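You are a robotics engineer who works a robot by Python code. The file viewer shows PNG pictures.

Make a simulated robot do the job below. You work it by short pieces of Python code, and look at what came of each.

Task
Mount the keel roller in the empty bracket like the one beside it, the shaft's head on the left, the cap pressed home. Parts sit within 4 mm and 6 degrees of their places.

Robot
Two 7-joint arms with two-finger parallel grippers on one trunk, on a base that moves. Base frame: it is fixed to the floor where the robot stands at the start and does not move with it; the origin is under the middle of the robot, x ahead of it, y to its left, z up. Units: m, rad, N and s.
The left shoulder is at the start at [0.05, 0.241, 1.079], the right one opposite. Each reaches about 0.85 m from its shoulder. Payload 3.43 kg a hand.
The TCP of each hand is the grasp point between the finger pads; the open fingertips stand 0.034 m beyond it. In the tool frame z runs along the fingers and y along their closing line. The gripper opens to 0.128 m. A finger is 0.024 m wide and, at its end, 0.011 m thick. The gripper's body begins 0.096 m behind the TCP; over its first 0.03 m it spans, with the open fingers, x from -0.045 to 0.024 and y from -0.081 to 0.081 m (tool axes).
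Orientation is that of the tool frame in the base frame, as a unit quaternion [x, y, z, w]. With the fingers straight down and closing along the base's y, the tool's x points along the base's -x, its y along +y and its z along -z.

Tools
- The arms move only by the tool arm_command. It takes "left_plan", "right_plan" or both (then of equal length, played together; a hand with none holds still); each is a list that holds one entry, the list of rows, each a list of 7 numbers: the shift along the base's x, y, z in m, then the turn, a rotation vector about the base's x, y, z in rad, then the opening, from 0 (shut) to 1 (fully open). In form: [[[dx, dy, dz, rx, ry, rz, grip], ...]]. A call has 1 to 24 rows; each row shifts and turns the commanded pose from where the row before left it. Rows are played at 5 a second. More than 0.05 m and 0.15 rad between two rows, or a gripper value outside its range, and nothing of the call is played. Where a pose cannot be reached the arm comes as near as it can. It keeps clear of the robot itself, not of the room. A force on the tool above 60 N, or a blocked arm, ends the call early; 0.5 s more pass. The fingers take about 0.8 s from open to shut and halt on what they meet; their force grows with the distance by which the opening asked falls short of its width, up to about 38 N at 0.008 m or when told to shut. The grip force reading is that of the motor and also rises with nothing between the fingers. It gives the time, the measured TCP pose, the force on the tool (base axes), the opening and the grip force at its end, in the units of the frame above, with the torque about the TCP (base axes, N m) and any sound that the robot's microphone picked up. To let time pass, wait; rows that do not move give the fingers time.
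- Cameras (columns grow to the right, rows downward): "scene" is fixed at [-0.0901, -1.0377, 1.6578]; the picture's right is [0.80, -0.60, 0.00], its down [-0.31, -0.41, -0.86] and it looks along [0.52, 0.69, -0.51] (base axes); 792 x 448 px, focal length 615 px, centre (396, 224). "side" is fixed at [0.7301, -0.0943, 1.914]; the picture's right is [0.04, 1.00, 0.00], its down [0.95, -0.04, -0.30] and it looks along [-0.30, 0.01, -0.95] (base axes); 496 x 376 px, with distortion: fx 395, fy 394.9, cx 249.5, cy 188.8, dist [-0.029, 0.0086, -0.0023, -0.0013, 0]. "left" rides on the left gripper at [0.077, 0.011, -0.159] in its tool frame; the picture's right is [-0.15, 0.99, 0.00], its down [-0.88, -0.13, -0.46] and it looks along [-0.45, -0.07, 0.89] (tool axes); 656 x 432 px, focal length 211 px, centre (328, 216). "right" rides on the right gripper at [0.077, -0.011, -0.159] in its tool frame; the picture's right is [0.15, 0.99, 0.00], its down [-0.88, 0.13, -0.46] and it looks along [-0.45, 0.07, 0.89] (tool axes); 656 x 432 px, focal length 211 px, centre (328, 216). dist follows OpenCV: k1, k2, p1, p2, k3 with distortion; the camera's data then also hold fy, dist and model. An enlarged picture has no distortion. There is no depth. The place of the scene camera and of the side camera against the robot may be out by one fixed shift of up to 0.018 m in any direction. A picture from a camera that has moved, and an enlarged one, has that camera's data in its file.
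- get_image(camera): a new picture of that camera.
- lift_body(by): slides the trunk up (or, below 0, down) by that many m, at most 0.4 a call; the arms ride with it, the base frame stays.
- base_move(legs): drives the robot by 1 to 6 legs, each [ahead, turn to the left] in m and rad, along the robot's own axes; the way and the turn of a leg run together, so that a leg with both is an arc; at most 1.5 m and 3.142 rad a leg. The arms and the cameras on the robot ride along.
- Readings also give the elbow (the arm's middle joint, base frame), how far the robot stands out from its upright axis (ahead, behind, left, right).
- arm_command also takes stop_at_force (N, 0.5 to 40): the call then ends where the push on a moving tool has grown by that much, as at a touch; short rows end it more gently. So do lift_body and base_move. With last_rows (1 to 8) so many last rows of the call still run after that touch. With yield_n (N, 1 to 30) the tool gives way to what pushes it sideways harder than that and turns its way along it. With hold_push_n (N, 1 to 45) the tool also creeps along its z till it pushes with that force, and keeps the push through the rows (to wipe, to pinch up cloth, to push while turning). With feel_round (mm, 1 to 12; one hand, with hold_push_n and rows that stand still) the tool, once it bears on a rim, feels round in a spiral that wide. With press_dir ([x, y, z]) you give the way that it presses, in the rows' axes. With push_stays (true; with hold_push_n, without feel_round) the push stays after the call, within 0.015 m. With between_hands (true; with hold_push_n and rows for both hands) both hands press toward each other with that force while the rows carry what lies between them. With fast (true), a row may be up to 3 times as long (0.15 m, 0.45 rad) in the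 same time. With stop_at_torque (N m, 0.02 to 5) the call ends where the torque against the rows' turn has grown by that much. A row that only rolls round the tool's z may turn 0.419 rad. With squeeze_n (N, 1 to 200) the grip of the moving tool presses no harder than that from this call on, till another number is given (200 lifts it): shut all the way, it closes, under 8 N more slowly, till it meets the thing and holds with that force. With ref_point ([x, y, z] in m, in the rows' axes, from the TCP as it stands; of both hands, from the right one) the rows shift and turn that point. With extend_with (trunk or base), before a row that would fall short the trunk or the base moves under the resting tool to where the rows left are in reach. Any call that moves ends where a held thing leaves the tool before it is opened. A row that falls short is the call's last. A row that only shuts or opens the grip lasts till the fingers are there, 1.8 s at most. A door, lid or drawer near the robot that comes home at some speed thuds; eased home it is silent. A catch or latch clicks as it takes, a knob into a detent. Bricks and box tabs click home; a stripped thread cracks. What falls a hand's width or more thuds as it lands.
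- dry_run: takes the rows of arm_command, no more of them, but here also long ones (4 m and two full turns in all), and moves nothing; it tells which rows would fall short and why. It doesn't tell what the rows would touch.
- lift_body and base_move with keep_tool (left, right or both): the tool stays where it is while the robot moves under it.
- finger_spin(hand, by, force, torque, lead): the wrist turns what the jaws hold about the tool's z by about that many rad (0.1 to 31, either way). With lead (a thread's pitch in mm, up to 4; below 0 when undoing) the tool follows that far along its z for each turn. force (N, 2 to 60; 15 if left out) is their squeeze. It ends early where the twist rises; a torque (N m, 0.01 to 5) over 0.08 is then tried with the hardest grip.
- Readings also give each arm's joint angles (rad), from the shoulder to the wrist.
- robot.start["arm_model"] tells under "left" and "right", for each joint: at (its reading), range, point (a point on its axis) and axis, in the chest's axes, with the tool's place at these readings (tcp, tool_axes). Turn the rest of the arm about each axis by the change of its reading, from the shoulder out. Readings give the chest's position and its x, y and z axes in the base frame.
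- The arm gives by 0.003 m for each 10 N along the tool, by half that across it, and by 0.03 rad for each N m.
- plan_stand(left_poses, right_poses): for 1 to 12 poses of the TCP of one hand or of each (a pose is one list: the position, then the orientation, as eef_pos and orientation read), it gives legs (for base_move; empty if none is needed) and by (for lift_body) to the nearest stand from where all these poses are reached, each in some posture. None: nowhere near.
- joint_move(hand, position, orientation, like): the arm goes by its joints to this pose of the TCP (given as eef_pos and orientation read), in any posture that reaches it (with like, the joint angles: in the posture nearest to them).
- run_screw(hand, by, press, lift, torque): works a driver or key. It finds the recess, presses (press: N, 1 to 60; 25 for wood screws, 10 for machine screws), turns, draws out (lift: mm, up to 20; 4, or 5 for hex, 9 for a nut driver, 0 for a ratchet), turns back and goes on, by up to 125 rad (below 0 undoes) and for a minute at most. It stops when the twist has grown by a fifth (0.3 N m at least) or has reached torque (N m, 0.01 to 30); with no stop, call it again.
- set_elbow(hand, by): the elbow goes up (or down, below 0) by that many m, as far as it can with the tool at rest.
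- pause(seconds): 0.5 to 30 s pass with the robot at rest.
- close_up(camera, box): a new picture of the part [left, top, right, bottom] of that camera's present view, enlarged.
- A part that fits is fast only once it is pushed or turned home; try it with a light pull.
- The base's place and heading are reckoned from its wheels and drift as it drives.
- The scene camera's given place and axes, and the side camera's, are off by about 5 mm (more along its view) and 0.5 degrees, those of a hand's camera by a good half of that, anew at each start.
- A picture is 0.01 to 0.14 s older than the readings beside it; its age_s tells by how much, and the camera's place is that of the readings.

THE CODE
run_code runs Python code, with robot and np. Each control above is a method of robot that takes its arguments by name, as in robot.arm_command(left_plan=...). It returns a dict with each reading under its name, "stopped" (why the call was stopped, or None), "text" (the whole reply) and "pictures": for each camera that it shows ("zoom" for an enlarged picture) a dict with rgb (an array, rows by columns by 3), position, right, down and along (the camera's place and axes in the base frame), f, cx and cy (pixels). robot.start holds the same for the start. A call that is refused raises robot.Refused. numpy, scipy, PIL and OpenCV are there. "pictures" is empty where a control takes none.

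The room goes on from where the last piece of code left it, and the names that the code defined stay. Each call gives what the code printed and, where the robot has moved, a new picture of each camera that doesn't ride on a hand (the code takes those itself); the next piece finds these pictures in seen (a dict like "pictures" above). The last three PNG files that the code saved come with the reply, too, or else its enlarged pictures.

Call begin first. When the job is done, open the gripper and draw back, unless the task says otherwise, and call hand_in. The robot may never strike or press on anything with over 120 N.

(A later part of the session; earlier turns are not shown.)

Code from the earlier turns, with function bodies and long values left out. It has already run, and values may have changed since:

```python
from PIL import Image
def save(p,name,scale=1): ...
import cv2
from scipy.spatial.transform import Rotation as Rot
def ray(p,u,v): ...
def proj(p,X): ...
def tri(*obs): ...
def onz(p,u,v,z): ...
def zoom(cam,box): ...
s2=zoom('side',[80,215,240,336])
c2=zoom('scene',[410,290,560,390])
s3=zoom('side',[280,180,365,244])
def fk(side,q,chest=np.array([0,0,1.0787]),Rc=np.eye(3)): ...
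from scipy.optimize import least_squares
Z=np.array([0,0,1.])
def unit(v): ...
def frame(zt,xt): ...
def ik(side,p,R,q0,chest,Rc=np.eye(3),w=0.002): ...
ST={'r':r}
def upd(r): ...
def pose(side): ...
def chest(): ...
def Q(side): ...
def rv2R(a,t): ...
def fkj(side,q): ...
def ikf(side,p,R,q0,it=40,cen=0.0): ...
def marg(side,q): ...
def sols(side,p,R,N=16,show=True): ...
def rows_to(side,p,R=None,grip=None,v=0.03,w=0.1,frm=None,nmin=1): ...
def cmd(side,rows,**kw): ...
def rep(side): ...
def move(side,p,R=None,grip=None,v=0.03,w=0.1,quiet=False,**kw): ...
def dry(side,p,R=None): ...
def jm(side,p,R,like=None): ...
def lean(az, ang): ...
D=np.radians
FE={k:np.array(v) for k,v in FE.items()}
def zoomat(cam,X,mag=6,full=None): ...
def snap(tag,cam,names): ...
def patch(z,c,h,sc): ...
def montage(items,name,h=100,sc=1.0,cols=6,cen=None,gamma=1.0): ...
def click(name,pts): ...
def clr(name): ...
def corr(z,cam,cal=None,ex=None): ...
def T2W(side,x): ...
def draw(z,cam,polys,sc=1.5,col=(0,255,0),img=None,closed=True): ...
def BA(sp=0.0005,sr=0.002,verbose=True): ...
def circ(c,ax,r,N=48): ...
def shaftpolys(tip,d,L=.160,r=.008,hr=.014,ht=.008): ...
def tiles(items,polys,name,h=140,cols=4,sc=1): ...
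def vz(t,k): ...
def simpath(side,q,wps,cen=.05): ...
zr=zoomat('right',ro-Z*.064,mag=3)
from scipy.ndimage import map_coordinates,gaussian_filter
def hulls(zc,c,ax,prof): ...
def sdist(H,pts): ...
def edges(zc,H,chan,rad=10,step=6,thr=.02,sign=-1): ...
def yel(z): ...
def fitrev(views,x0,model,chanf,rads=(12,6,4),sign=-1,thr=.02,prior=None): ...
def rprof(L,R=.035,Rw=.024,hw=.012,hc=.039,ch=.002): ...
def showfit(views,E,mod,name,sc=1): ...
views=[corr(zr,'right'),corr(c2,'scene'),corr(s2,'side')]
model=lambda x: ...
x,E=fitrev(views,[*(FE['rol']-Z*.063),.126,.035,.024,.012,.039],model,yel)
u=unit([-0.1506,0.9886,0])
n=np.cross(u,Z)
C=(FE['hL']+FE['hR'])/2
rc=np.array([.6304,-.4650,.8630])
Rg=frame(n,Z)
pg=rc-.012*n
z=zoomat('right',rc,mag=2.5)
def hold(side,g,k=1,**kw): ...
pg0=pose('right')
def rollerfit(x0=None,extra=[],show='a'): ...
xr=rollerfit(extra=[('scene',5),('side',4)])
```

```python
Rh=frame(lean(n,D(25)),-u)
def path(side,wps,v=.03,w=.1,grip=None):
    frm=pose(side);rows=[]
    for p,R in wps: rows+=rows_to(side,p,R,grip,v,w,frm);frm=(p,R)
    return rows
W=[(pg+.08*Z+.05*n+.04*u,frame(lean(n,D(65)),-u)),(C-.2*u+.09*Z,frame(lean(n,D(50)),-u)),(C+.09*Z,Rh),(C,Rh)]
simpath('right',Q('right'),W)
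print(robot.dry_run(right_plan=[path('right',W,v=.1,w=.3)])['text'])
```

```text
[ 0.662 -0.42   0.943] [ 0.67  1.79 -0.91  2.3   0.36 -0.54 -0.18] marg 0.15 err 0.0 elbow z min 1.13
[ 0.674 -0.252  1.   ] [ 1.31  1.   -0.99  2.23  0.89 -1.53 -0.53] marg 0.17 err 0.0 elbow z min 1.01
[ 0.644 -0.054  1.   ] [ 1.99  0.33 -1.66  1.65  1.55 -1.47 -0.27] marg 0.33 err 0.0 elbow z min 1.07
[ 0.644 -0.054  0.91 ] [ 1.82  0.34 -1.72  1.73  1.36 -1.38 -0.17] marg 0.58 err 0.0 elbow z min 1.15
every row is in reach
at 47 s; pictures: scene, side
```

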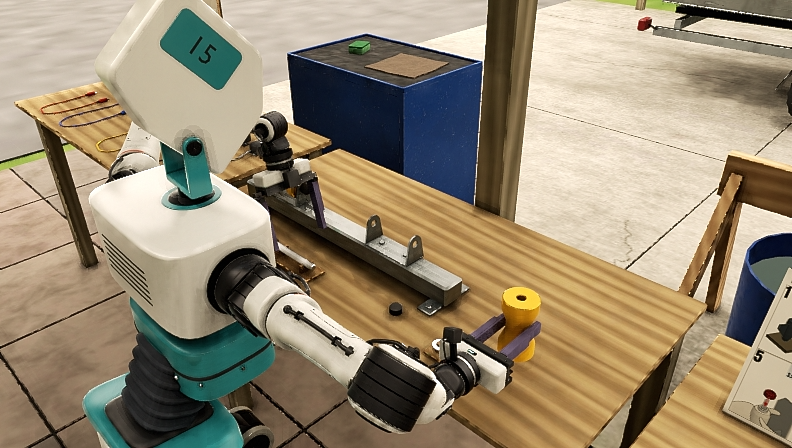

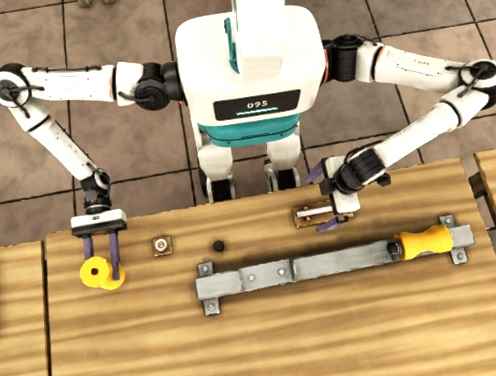

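```python
move('right',*W[0]);move('right',*W[1]);print(ST['r']['right_elbow'],ST['r']['chest position'])
```

```text
right t 50.6 p [ 0.6617 -0.4217  0.9425] z [ 0.9     0.1348 -0.4145] x [ 0.1479 -0.989  -0.0005] F [-0.1, -0.3, -4.0] T [0.0, 0.02, -0.01] w 0.048 g 35.6 q [ 0.61  1.81 -0.88  2.31  0.29 -0.52 -0.11]
right t 52.3 p [ 0.6724 -0.2507  1.001 ] z [ 0.7574  0.1146 -0.6429] x [ 0.1515 -0.9885  0.0022] F [0.3, 0.4, -3.4] T [0.0, 0.01, 0.05] w 0.0484 g 35.5 q [ 1.07  0.87 -0.7   2.24  0.8  -1.69 -0.65]
[0.4204, -0.523, 0.9908] [0.1233, -0.0843, 1.079]
at 52 s; pictures: scene, side
```

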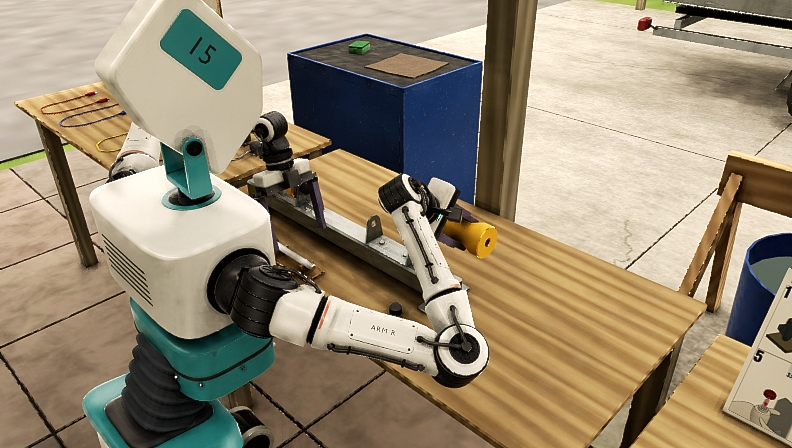

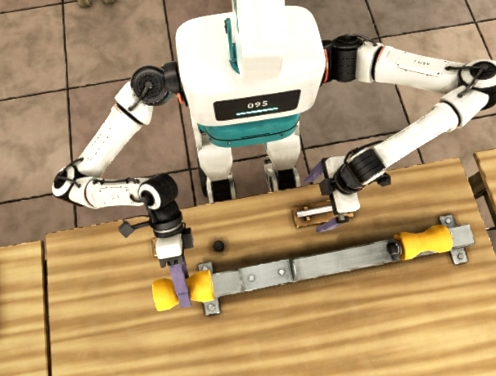

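```python
move('left',np.array([.48,.14,1.0]),frame(lean(-u,D(25)),u),quiet=True)
move('left',C+0.17*u+0.05*Z,frame(lean(-u,D(40)),u))
move('right',C+.09*Z-Rh@xr[:3],Rh)
move('right',C+.062*Z-Rh@xr[:3],Rh,v=.015)
xr=rollerfit(xr,extra=[('scene',5),('side',4),('left',3)])
```

```text
left t 55.0 p [0.6188 0.1159 0.9584] z [ 0.0948 -0.6331 -0.7683] x [-0.1127  0.7599 -0.6401] F [-0.3, 0.3, 0.5] T [-0.02, 0.02, -0.02] w 0.1281 g 0.1 q [ 1.88  0.83 -1.83  1.52 -0.78  1.14  2.12]
right t 56.8 p [ 0.64   -0.0536  1.0091] z [ 0.4147  0.0663 -0.9075] x [ 0.1522 -0.9883 -0.0026] F [0.2, -0.2, -3.5] T [0.02, 0.0, 0.0] w 0.0481 g 35.7 q [ 1.73  0.3  -1.3   1.65  1.32 -1.76 -0.31]
right t 57.8 p [ 0.6392 -0.0557  0.9827] z [ 0.4143  0.0696 -0.9075] x [ 0.1555 -0.9878 -0.0048] F [0.4, 0.1, -3.2] T [-0.01, 0.03, 0.01] w 0.0481 g 36.4 q [ 1.68  0.33 -1.33  1.7   1.28 -1.72 -0.28]
n [102, 49, 77, 47] med 0.7090268572371059
in hand [ 0.001   0.      0.0116 -0.022   0.0144]
at 58 s; pictures: scene, side, a.png
```

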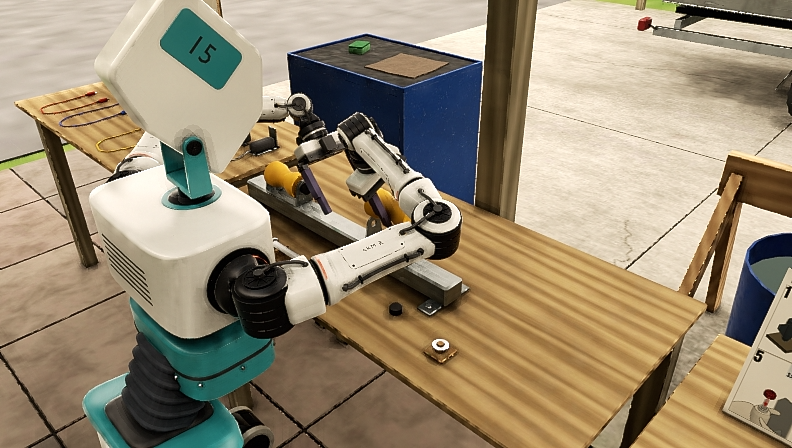

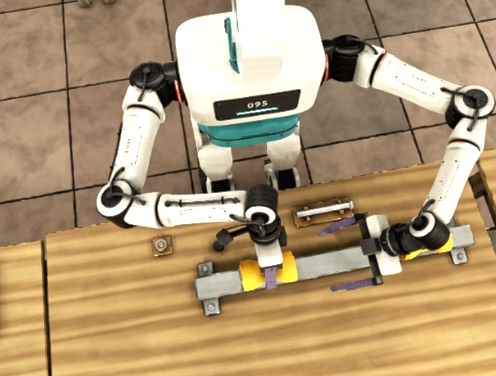

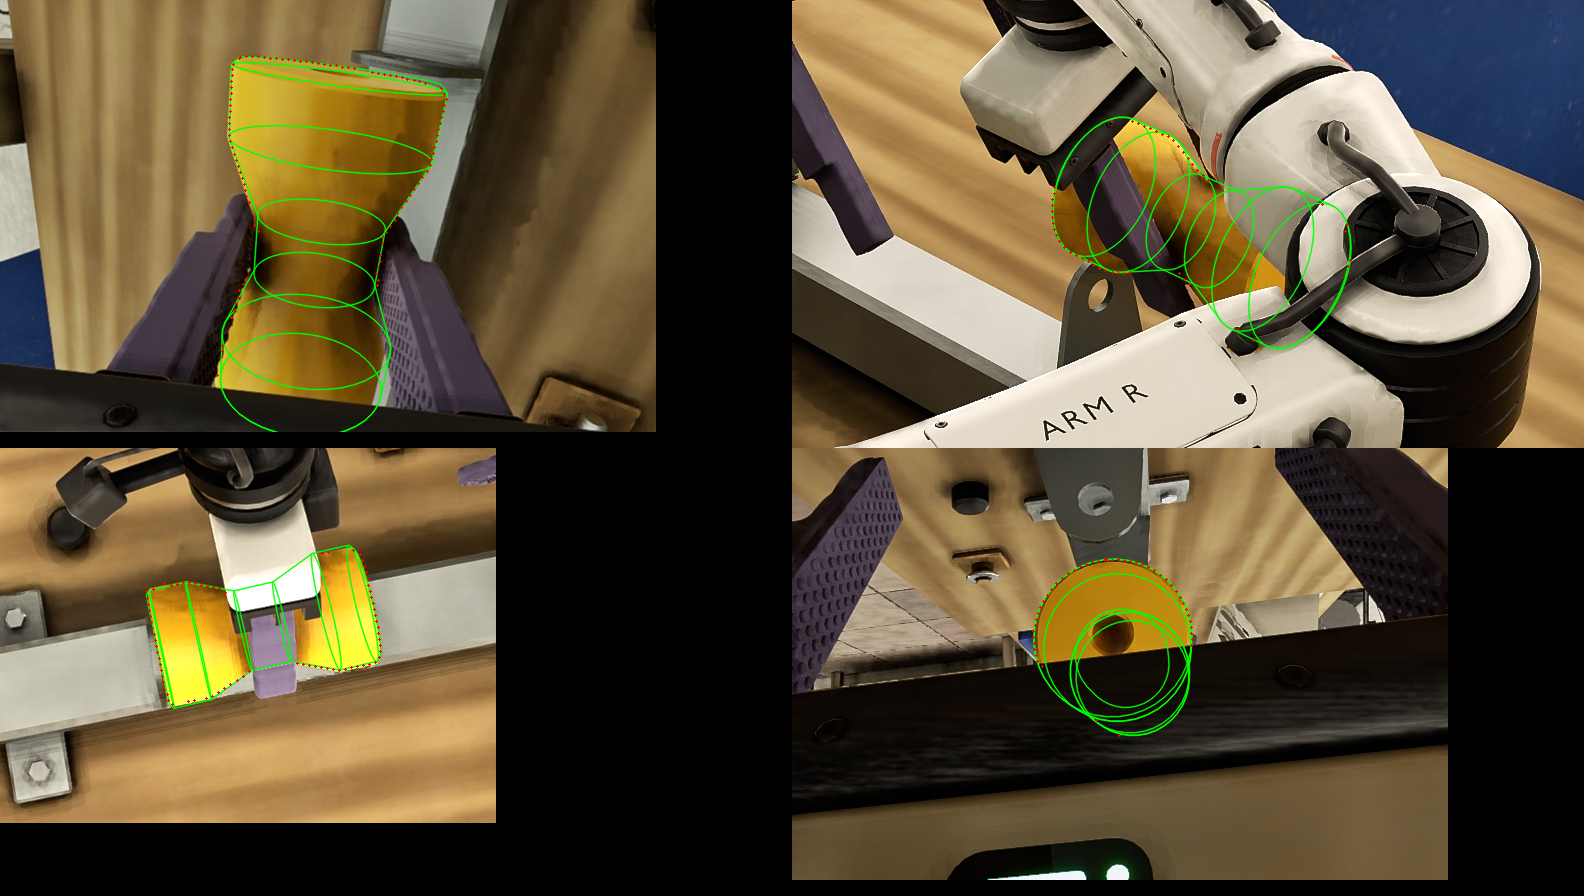

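```python
def alignR(R,a_tool,a_world):
    a=R@unit(a_tool);v=np.cross(a,a_world);return Rot.from_rotvec(v/np.linalg.norm(v)*np.arcsin(np.linalg.norm(v))).as_matrix()@R
def rtarget(c,x):
    R=alignR(Rh,[1,x[3],x[4]],-u);return c-R@x[:3],R
def bf(X): d=np.asarray(X)-C;return np.round(np.array([d@n,d@u,d[2]])*1000,1)
def rstate(x):
    p,R=pose('right');c=p+R@x[:3];a=R@unit([1,x[3],x[4]]);print('roller R end',bf(c+a*.063),'L end',bf(c-a*.063))
move('right',*rtarget(C+.058*Z,xr));rstate(xr)
move('right',*rtarget(C+.058*Z,xr));rstate(xr)
move('right',*rtarget(C+.03*Z,xr),v=.005,stop_at_force=4);rstate(xr)
xr=rollerfit(xr,extra=[('side',4),('left',3)]);rstate(xr)
```

```text
right t 58.5 p [ 0.638  -0.055   0.9767] z [ 0.4193  0.0405 -0.9069] x [ 0.1177 -0.993   0.0101] F [0.8, -0.1, -3.4] T [-0.02, 0.03, 0.01] w 0.0481 g 35.6 q [ 1.68  0.31 -1.35  1.69  1.27 -1.74 -0.24]
roller R end [ -1.3 -64.   56.5] L end [-0.4 62.  55.8]
right t 59.2 p [ 0.6381 -0.0533  0.9795] z [ 0.421   0.0538 -0.9055] x [ 0.1297 -0.9915  0.0014] F [-0.3, 0.0, -4.0] T [0.02, 0.01, 0.0] w 0.0481 g 36.0 q [ 1.68  0.31 -1.34  1.69  1.27 -1.73 -0.26]
roller R end [ -0.1 -62.2  58.8] L end [-0.8 63.8 59.1]
right t 60.9 p [ 0.6393 -0.0545  0.9514] z [ 0.4215  0.0492 -0.9055] x [ 0.1209 -0.9927  0.0024] F [0.9, 0.4, -4.7] T [0.03, 0.0, -0.02] w 0.0481 g 35.9 q [ 1.63  0.32 -1.37  1.72  1.22 -1.7  -0.23]
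roller R end [  0.3 -63.6  30.8] L end [ 0.8 62.4 30.9]
n [107, 72, 48] med 0.757144669624779
in hand [ 0.     -0.0005  0.0112 -0.0117  0.0378]
roller R end [  0.6 -62.6  29.8] L end [ 1.  63.3 33.2]
at 61 s; pictures: scene, side, a.png
```

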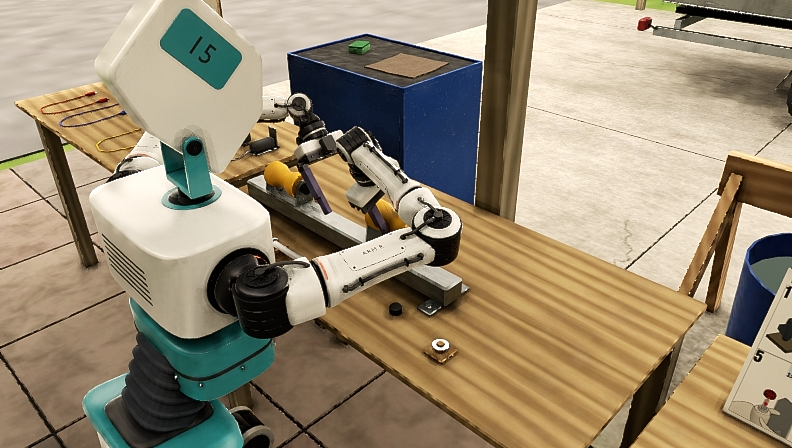

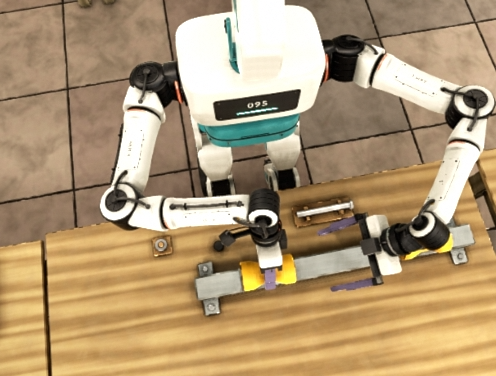

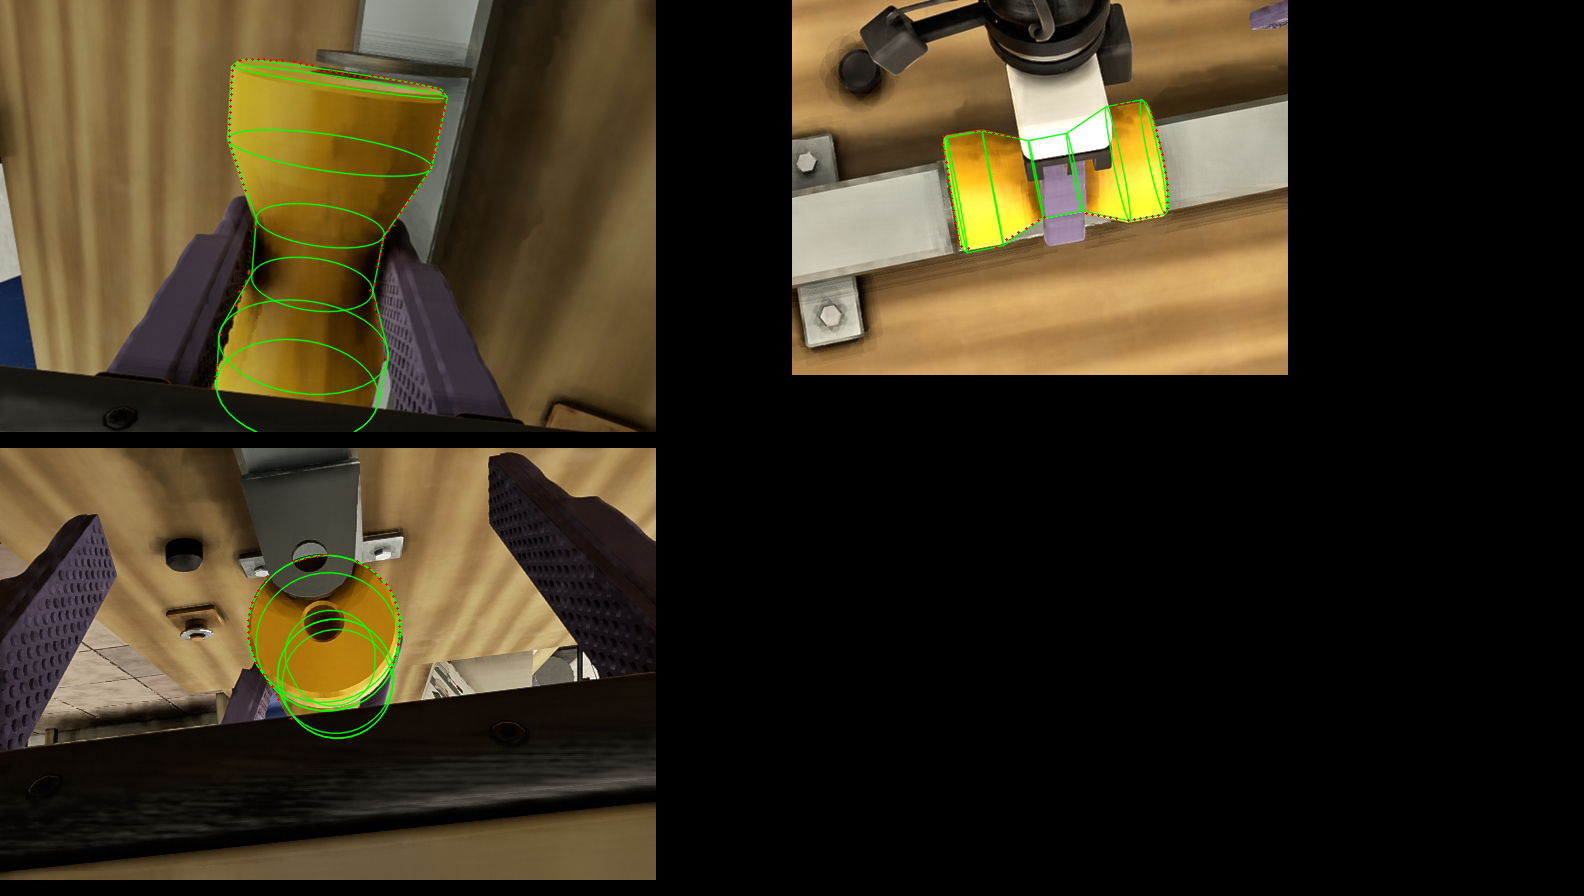

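```python
BOX=[186,70,472,258]
def rfit_hand(x0):
    p,R=pose('right');z=corr(zoom('right',BOX),'right')
    model=lambda x:(p+R@x[:3],R@unit([1,x[3],x[4]]),rprof(.1265,.0349,.0237,.012,.039))
    x,E=fitrev([z],x0,model,yel,rads=(6,4));print('hand only',x);return x,z
xa,za=rfit_hand(xr)
upd(robot.pause(seconds=6))
xb,zb=rfit_hand(xr)
d=np.abs(za['rgb'].astype(int)-zb['rgb'].astype(int)).astype(np.uint8)*4
Image.fromarray(np.hstack([zb['rgb'],d])).save('a.png')
```

```text
n [102] med 0.48303495279157005
hand only [-0.0002 -0.0006  0.0112 -0.0089  0.045 ]
n [108] med 0.4093959757238572
hand only [-0.0004 -0.001   0.0131 -0.0007  0.0044]
at 67 s; pictures: scene, side, a.png
```

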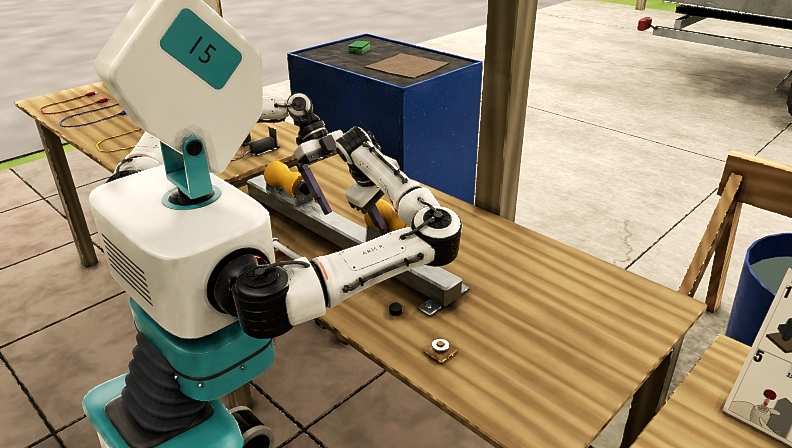

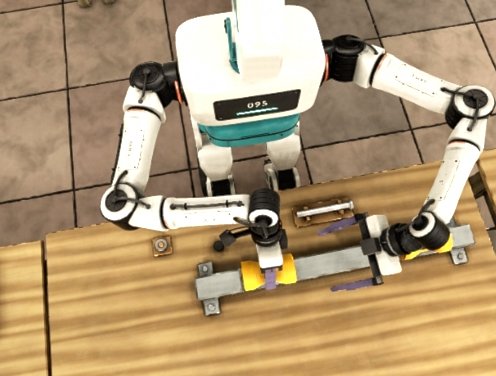

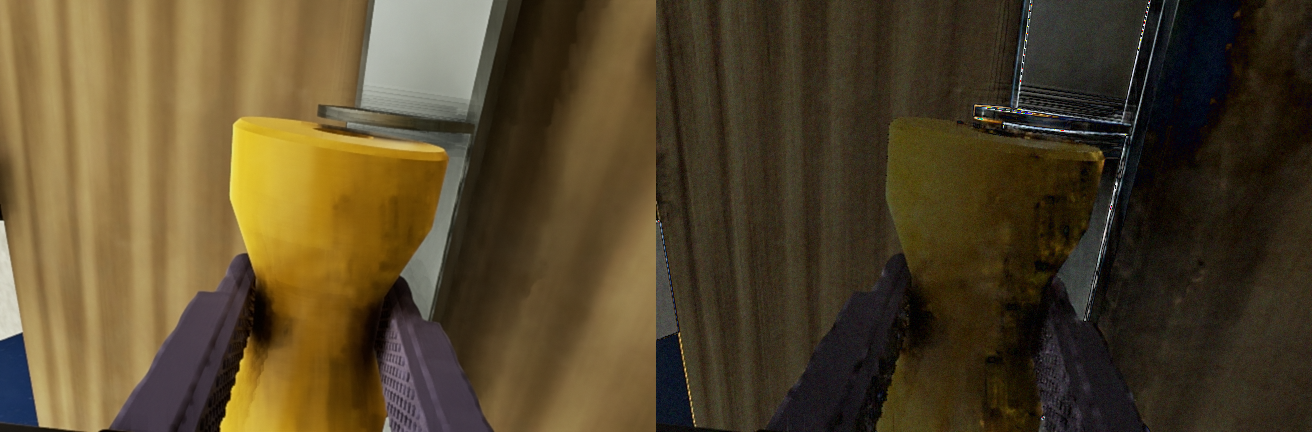

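```python
xr=np.array([0,-.0005,.012,-.008,.01])
move('right',*rtarget(C,xr),v=.005,stop_at_force=4)
upd(robot.pause(seconds=.7));rep('right');rstate(xr)
def rollerpolys(x):
    p,R=pose('right');c=p+R@x[:3];a=R@unit([1,x[3],x[4]])
    return [circ(c+a*s*.0632,a,r) for s in(1,-1) for r in(.0329,.0098)]
HR=.0085
earp=[circ(FE[k]+u*s*.002,u,HR) for k in('hL','hR') for s in(1,-1)]
zl=zoomat('left',FE['hL']);zrr=zoomat('right',FE['hR'],mag=4);zs=zoomat('side',C)
out=[]
for z,c in((zl,'left'),(zrr,'right')):
    im=draw(z,c,rollerpolys(xr),sc=1);im=draw(z,c,earp,sc=1,col=(255,0,0),img=im);out.append(np.hstack([z['rgb'],im]))
Image.fromarray(np.vstack(out)).save('a.png');save(zs,'b.png',2)
```

```text
right t 68.8 p [ 0.6382 -0.0557  0.9211] z [ 0.4193  0.0569 -0.9061] x [ 0.1383 -0.9904  0.0018] F [0.2, 0.0, -4.0] T [-0.02, 0.02, -0.01] w 0.0481 g 35.6 q [ 1.58  0.34 -1.4   1.75  1.18 -1.65 -0.22]
right t 69.5 p [ 0.6381 -0.0555  0.9214] z [ 0.4193  0.0569 -0.9061] x [ 0.1383 -0.9904  0.0018] F [0.1, 0.8, -3.0] T [0.02, 0.02, 0.03] w 0.0481 g 35.6 q [ 1.58  0.34 -1.4   1.75  1.18 -1.65 -0.22]
roller R end [ -0.2 -63.3   0.5] L end [-0.1 62.7  1. ]
at 69 s; pictures: scene, side, a.png, b.png
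```

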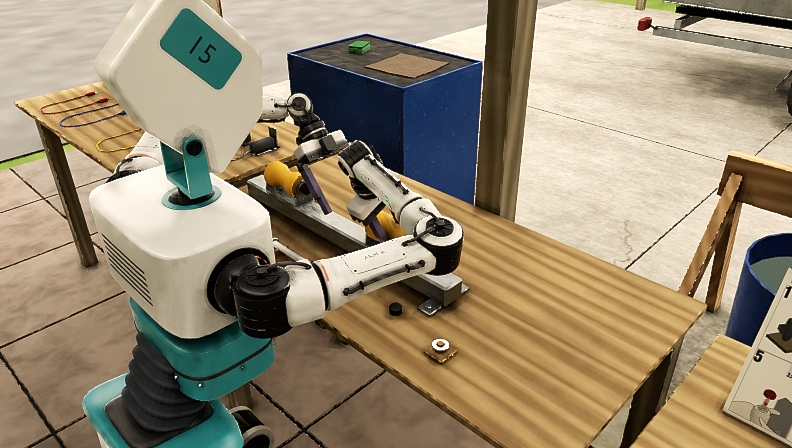

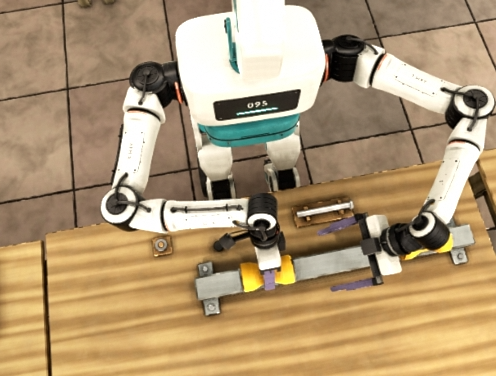

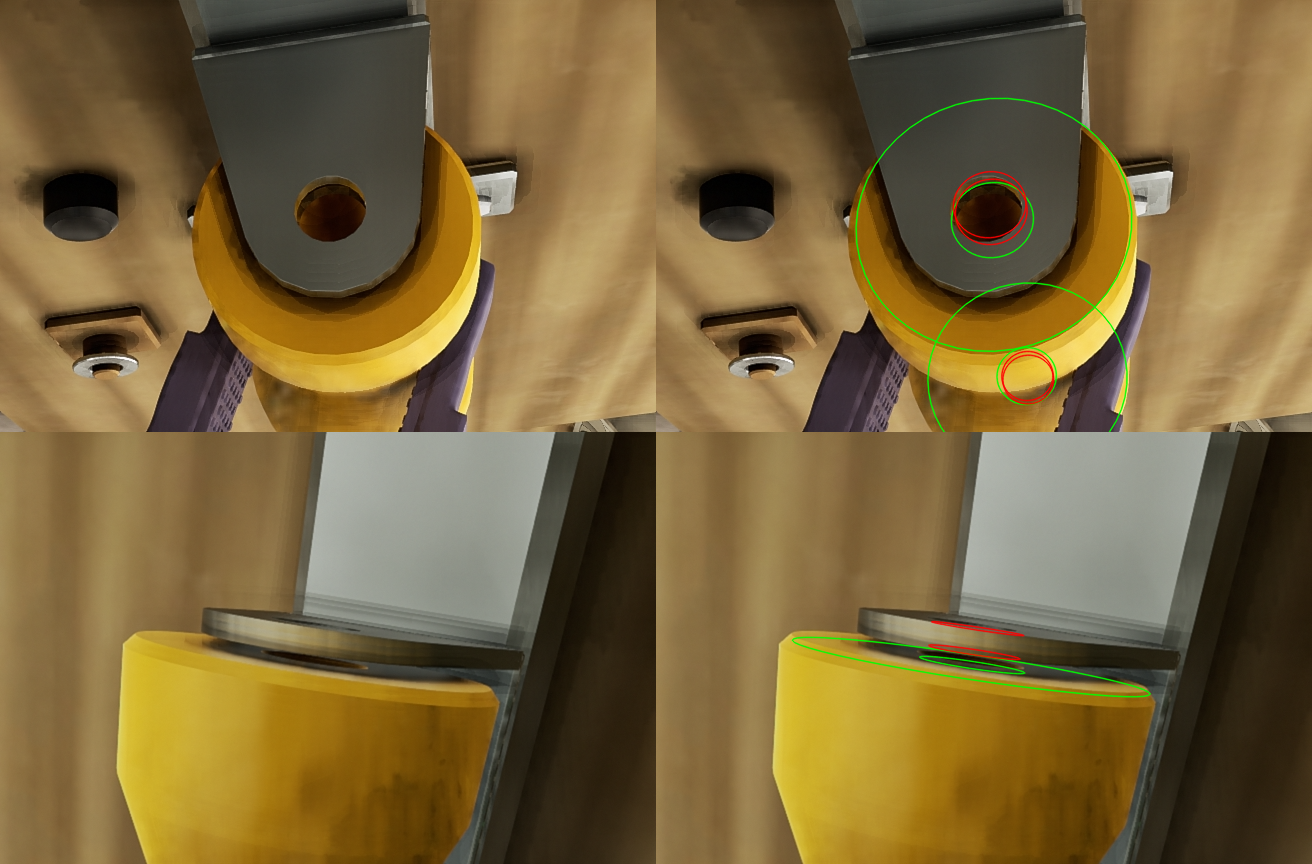

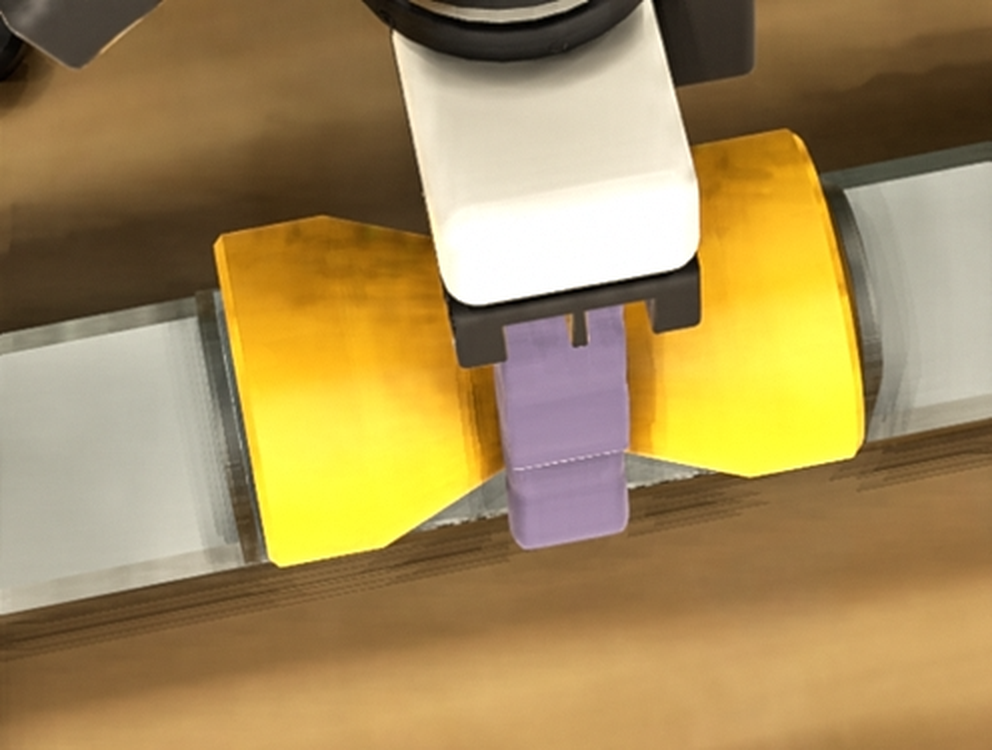

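```python
r=upd(robot.set_elbow(hand='right',by=.09));print(r['stopped'],r['right_elbow']);upd(robot.pause(seconds=.7));rep('right');rstate(xr)
z=zoomat('scene',FE['hR']);save(z,'a.png',1.5)
```

```text
None [0.4945, -0.364, 1.1767]
right t 71.2 p [ 0.6389 -0.0555  0.9213] z [ 0.4171  0.0534 -0.9073] x [ 0.135  -0.9908  0.0038] F [0.3, -0.3, -3.2] T [0.02, 0.01, -0.03] w 0.0481 g 36.1 q [ 1.91  0.33 -1.78  1.75  1.44 -1.34 -0.14]
roller R end [  0.3 -63.5   0.5] L end [ 0.9 62.5  0.8]
at 71 s; pictures: scene, side, a.png
```

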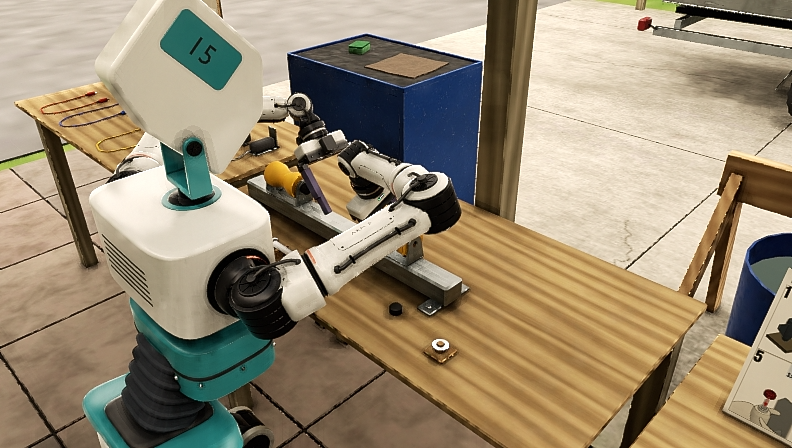

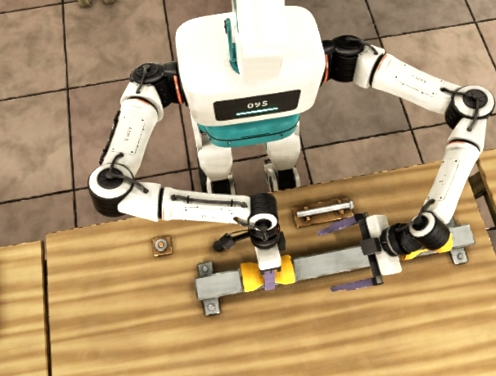

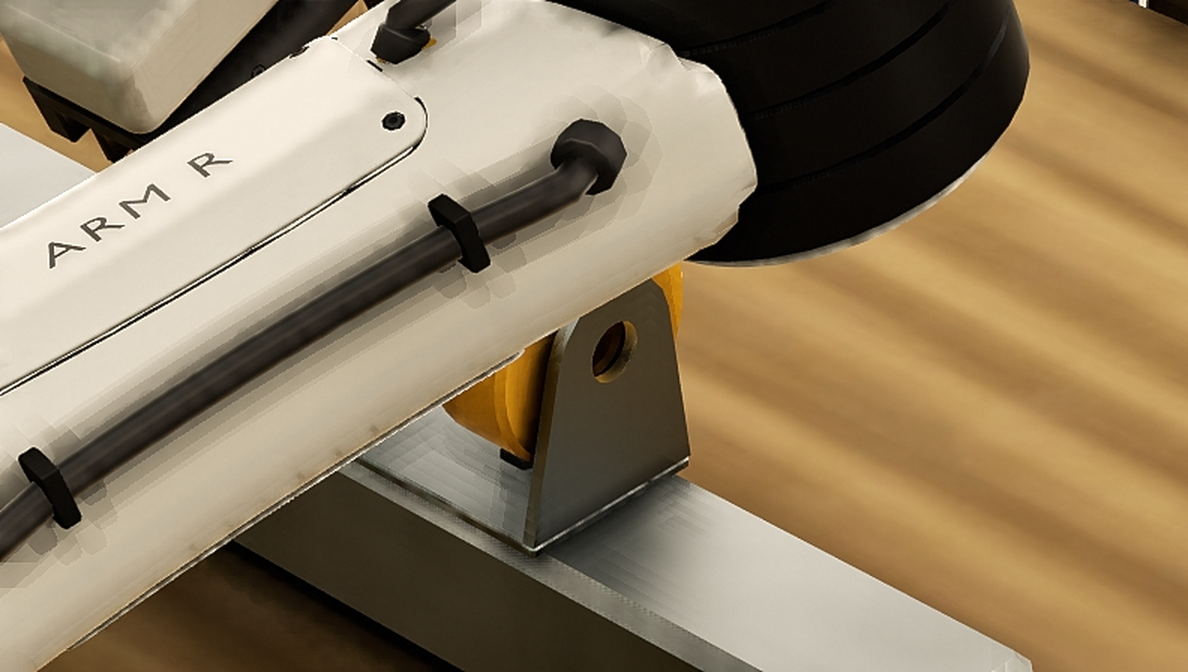

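```python
def look(items,polys,name='a',h=110,sc=3,polys2=None,gamma=.7):
    out=[]
    for cam,X in items:
        z=zoomat(cam,X);z['rgb']=(255*(z['rgb']/255.)**gamma).astype(np.uint8);c=np.round(proj(corr(z,cam),X)*sc)
        raw=draw(z,cam,[],sc=sc);im=draw(z,cam,polys,sc=sc)
        if polys2: im=draw(z,cam,polys2,sc=sc,col=(255,0,0),img=im)
        out.append(np.hstack([patch({'rgb':raw},c,h*sc,1),patch({'rgb':im},c,h*sc,1)]))
    Image.fromarray(np.vstack(out)).save(name+'.png')
look([('scene',FE['hR'])],rollerpolys(xr),'a',polys2=earp)
look([('left',FE['hL'])],rollerpolys(xr),'b',h=165,sc=2,polys2=earp)
```

```text
at 71 s; pictures: a.png, b.png
```

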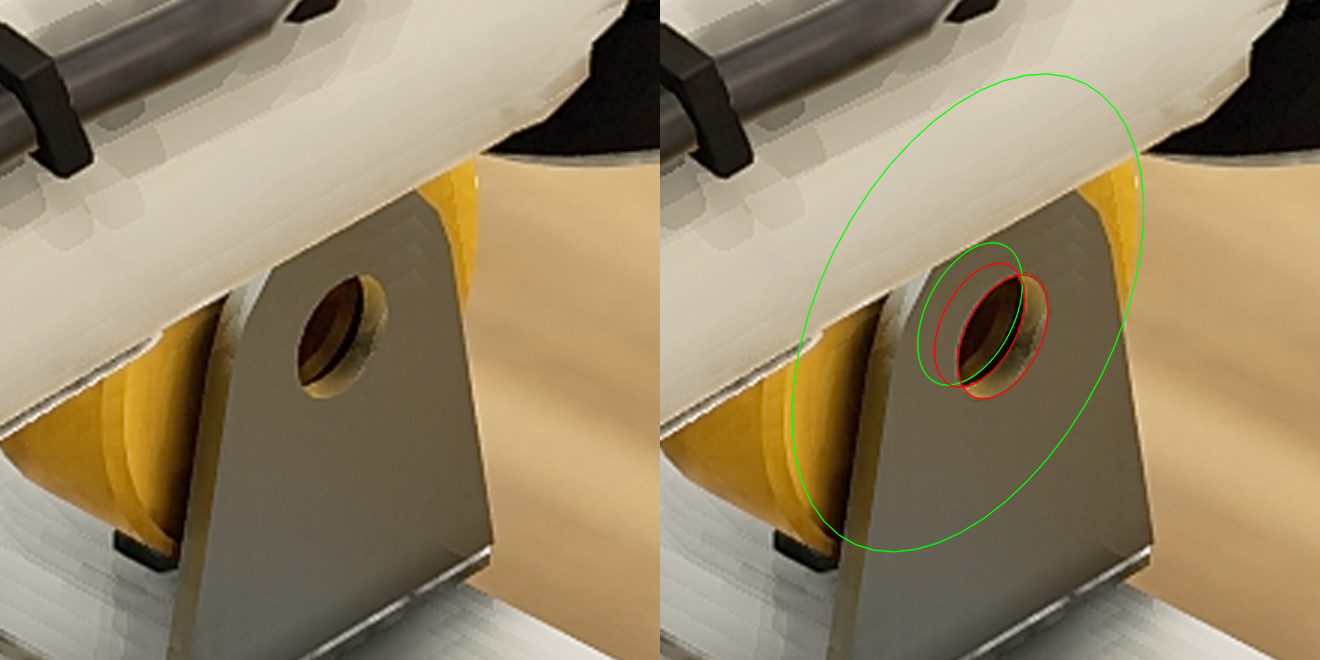

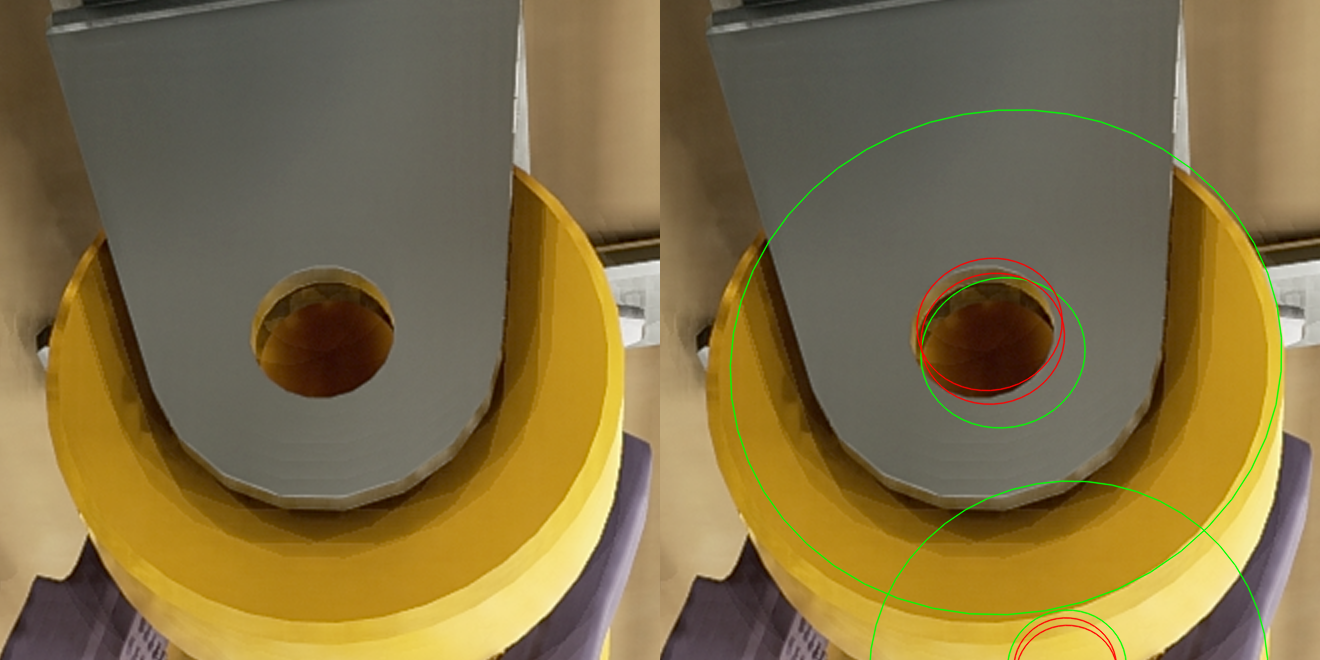

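```python
tip=np.array([0.4758,0.0412,0.8293]);s3c=corr(s3,'side')
for px in [(668,240),(708,236),(700,352),(740,348),(275,315),(313,310)]: X=onz(s3c,px[0]/2,px[1]/2,.829);print(round((X-tip)@u,4),round((X-tip)@n,4))
Rs=frame(lean(-u,D(20)),u);SG=.108
ps=tip+SG*u-Rs@[0,0,.018]
move('left',C+.17*u+.07*Z-.08*n,frame(lean(-u,D(30)),u),grip=.6,quiet=True)
move('left',ps+.05*Z,Rs,grip=.35);upd(robot.pause(seconds=.5))
SP=lambda t,d:shaftpolys(t,d,L=.157,r=.0075,hr=.013,ht=.006)
z1=zoomat('left',tip+.12*u,mag=4);z2=zoomat('left',tip+.02*u,mag=4)
Image.fromarray(np.hstack([draw(z,'left',SP(tip,u)+[circ(tip+u*s,u,.0075) for s in(.04,.08,SG)],sc=1) for z in(z1,z2)])).save('a.png')
```

```text
0.1237 -0.0176
0.1336 -0.0167
0.1241 0.0115
0.1339 0.0123
0.0243 -0.0173
0.0337 -0.0167
left t 73.9 p [0.4585 0.1548 0.8955] z [ 0.051  -0.3451 -0.9372] x [-0.1398  0.9267 -0.3488] F [-0.1, -0.1, 0.7] T [0.0, -0.03, -0.02] w 0.0447 g 0.0 q [ 2.1   1.14 -2.04  2.19 -1.18  1.17  2.53]
at 74 s; pictures: scene, side, a.png
```

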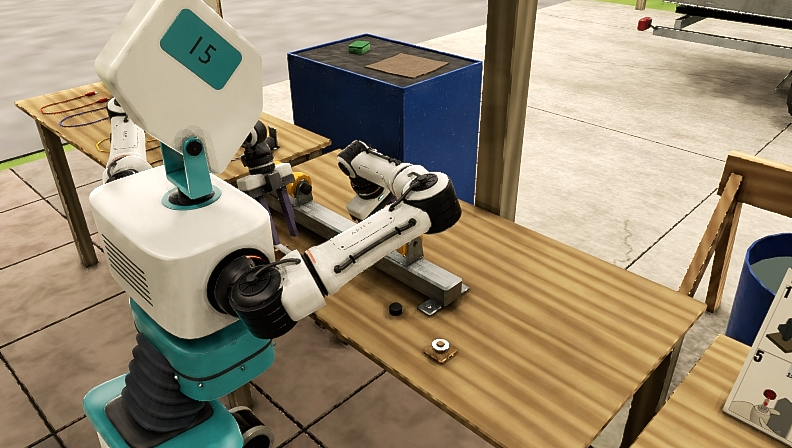

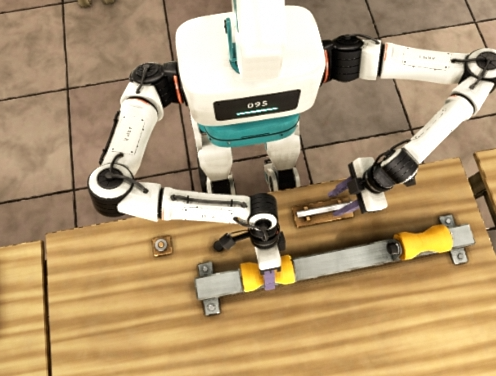

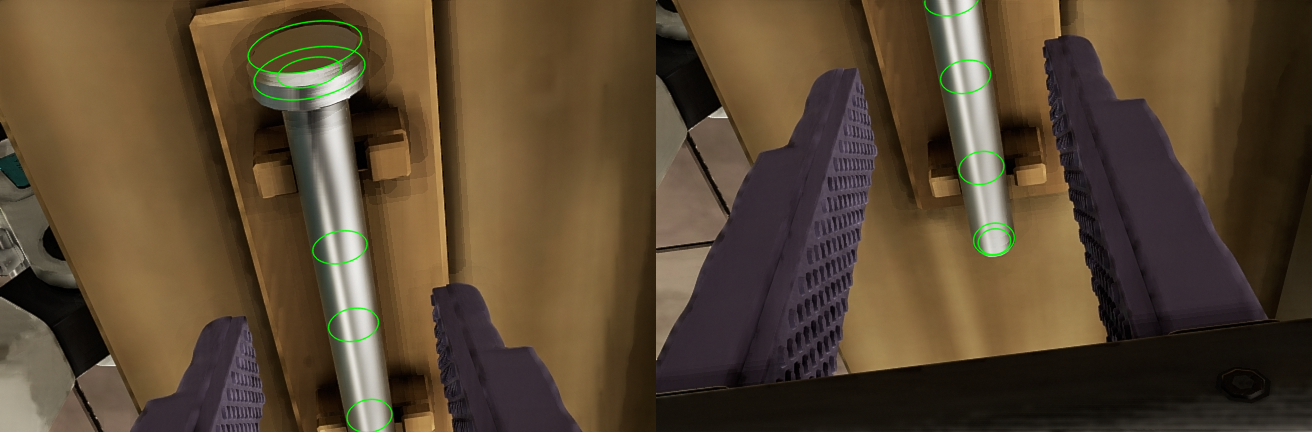

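```python
SG=.105;ps=tip+SG*u-Rs@[0,0,.018]
move('left',ps+.012*Z,Rs,grip=.25,v=.012)
move('left',ps,Rs,v=.004,stop_at_force=4)
move('left',ps,Rs)
hold('left',.14);hold('left',0.,2)
pl0=pose('left');tipT=pl0[1].T@(tip-pl0[0]);dT=pl0[1].T@u;print(tipT,dT)
move('left',pl0[0]+.04*Z,Rs,v=.01)
print(upd(robot.pause(seconds=.7))['left_wrist_force'])
def sstate():
    p,R=pose('left');return p+R@tipT,R@dT
t,d=sstate()
Image.fromarray(np.hstack([draw(zoomat('left',t+s*d,mag=4),'left',SP(t,d),sc=1) for s in(.13,.02)])).save('a.png')
Image.fromarray(draw(zoomat('side',t+.07*d,mag=5),'side',SP(t,d),sc=2)).save('b.png')
```

```text
left t 75.6 p [0.4569 0.1503 0.858 ] z [ 0.0523 -0.3315 -0.942 ] x [-0.1369  0.932  -0.3356] F [0.7, 0.4, -0.7] T [-0.01, -0.03, 0.0] w 0.0318 g 0.1 q [ 2.04  1.12 -2.11  2.22 -1.29  1.06  2.56]
left t 76.9 p [0.4589 0.1505 0.8458] z [ 0.0493 -0.3384 -0.9397] x [-0.1416  0.929  -0.342 ] F [0.1, 0.3, -0.8] T [-0.03, 0.01, 0.01] w 0.0318 g 0.0 q [ 2.01  1.11 -2.12  2.2  -1.3   1.04  2.55]
left t 77.3 p [0.459  0.1505 0.8457] z [ 0.0493 -0.3384 -0.9397] x [-0.1416  0.929  -0.342 ] F [-0.9, -0.3, 0.5] T [-0.01, 0.0, 0.0] w 0.0318 g 0.0 q [ 2.01  1.11 -2.12  2.2  -1.3   1.04  2.55]
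left t 78.1 p [0.4601 0.1511 0.8454] z [ 0.0493 -0.3384 -0.9397] x [-0.1416  0.929  -0.342 ] F [-0.1, 0.2, 0.2] T [0.01, 0.0, -0.05] w 0.0178 g 0.1 q [ 2.01  1.11 -2.12  2.19 -1.3   1.04  2.54]
left t 79.1 p [0.4599 0.1522 0.8466] z [ 0.0493 -0.3384 -0.9397] x [-0.1416  0.929  -0.342 ] F [0.6, -0.2, 1.6] T [0.02, 0.0, 0.0] w 0.015 g 37.9 q [ 2.01  1.11 -2.12  2.19 -1.3   1.04  2.54]
[-0.0995 -0.0009  0.0546] [ 0.9397 -0.0006 -0.342 ]
left t 80.5 p [0.46   0.1525 0.8883] z [ 0.0549 -0.338  -0.9396] x [-0.1406  0.929  -0.3424] F [-0.3, 0.5, -2.9] T [0.09, 0.0, 0.0] w 0.015 g 38.0 q [ 2.08  1.13 -2.05  2.2  -1.22  1.14  2.54]
[0.0, 0.2, -2.5]
at 81 s; pictures: scene, side, a.png, b.png
```

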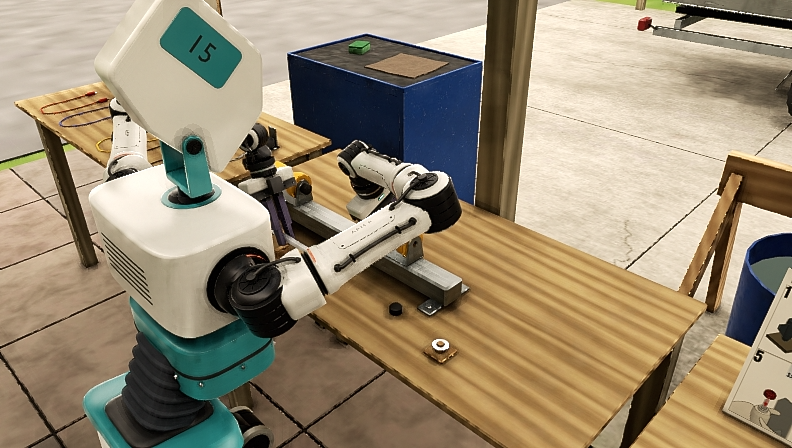

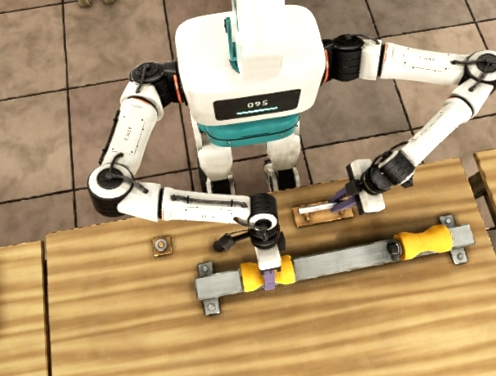

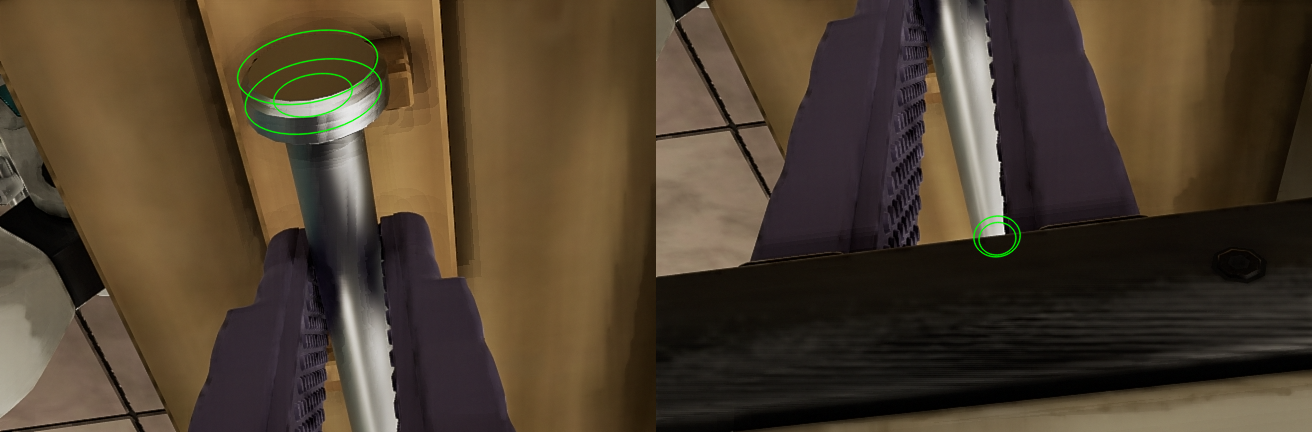

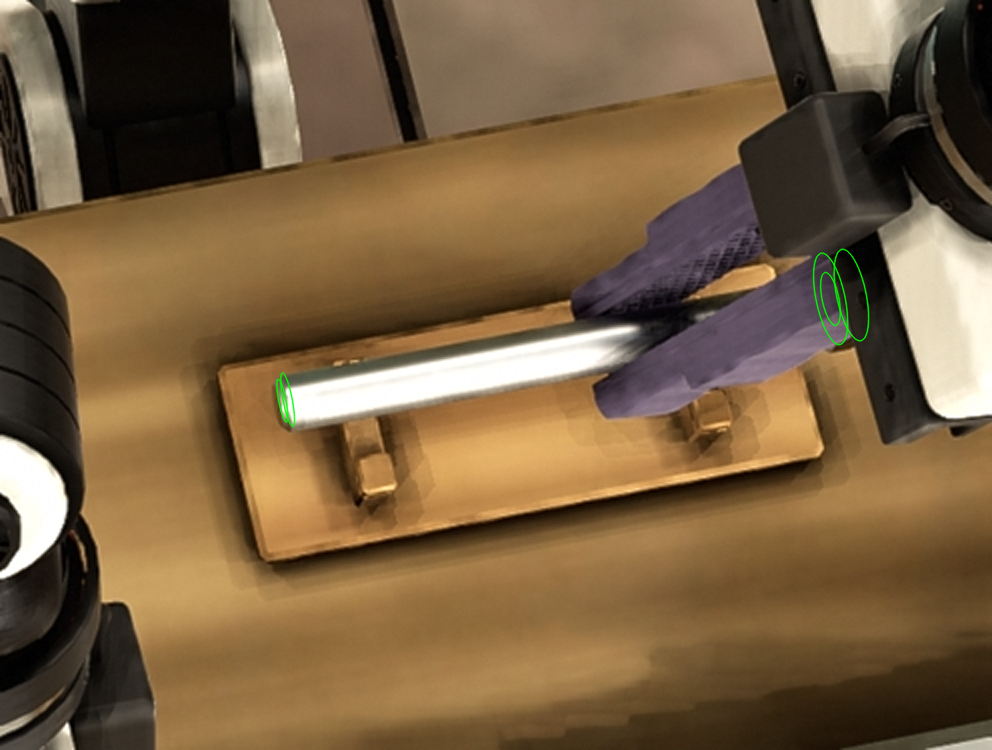

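```python
def starget(tw,dirw=None):
    R=alignR(Rs,dT,u if dirw is None else dirw);return tw-R@tipT,R
move('left',pose('left')[0]+.07*Z,Rs,quiet=True)
move('left',*starget(C+.13*u+.04*Z));upd(robot.pause(seconds=.7))
SP=lambda t,d:shaftpolys(t,d,L=.1555,r=.0075,hr=.013,ht=.006)
t,d=sstate();print(bf(t),d@n,d[2])
look([('scene',t+.03*d)],SP(t,d),'a',h=165,sc=2,gamma=1)
look([('side',t+.03*d)],SP(t,d),'b',h=110,sc=3,gamma=1)
look([('left',t+.155*d)],SP(t,d),'c',h=165,sc=2,gamma=1)
```

```text
left t 84.1 p [0.61   0.1856 0.9655] z [ 0.0474 -0.3373 -0.9402] x [-0.1392  0.9298 -0.3406] F [-0.1, -0.5, -3.7] T [0.07, 0.04, -0.01] w 0.015 g 38.0 q [ 2.05  0.78 -1.95  1.47 -0.95  1.37  2.19]
[  1.3 130.3  37.9] 0.0030062858499340923 0.001452835492085227
at 85 s; pictures: scene, side, a.png, b.png, c.png
```

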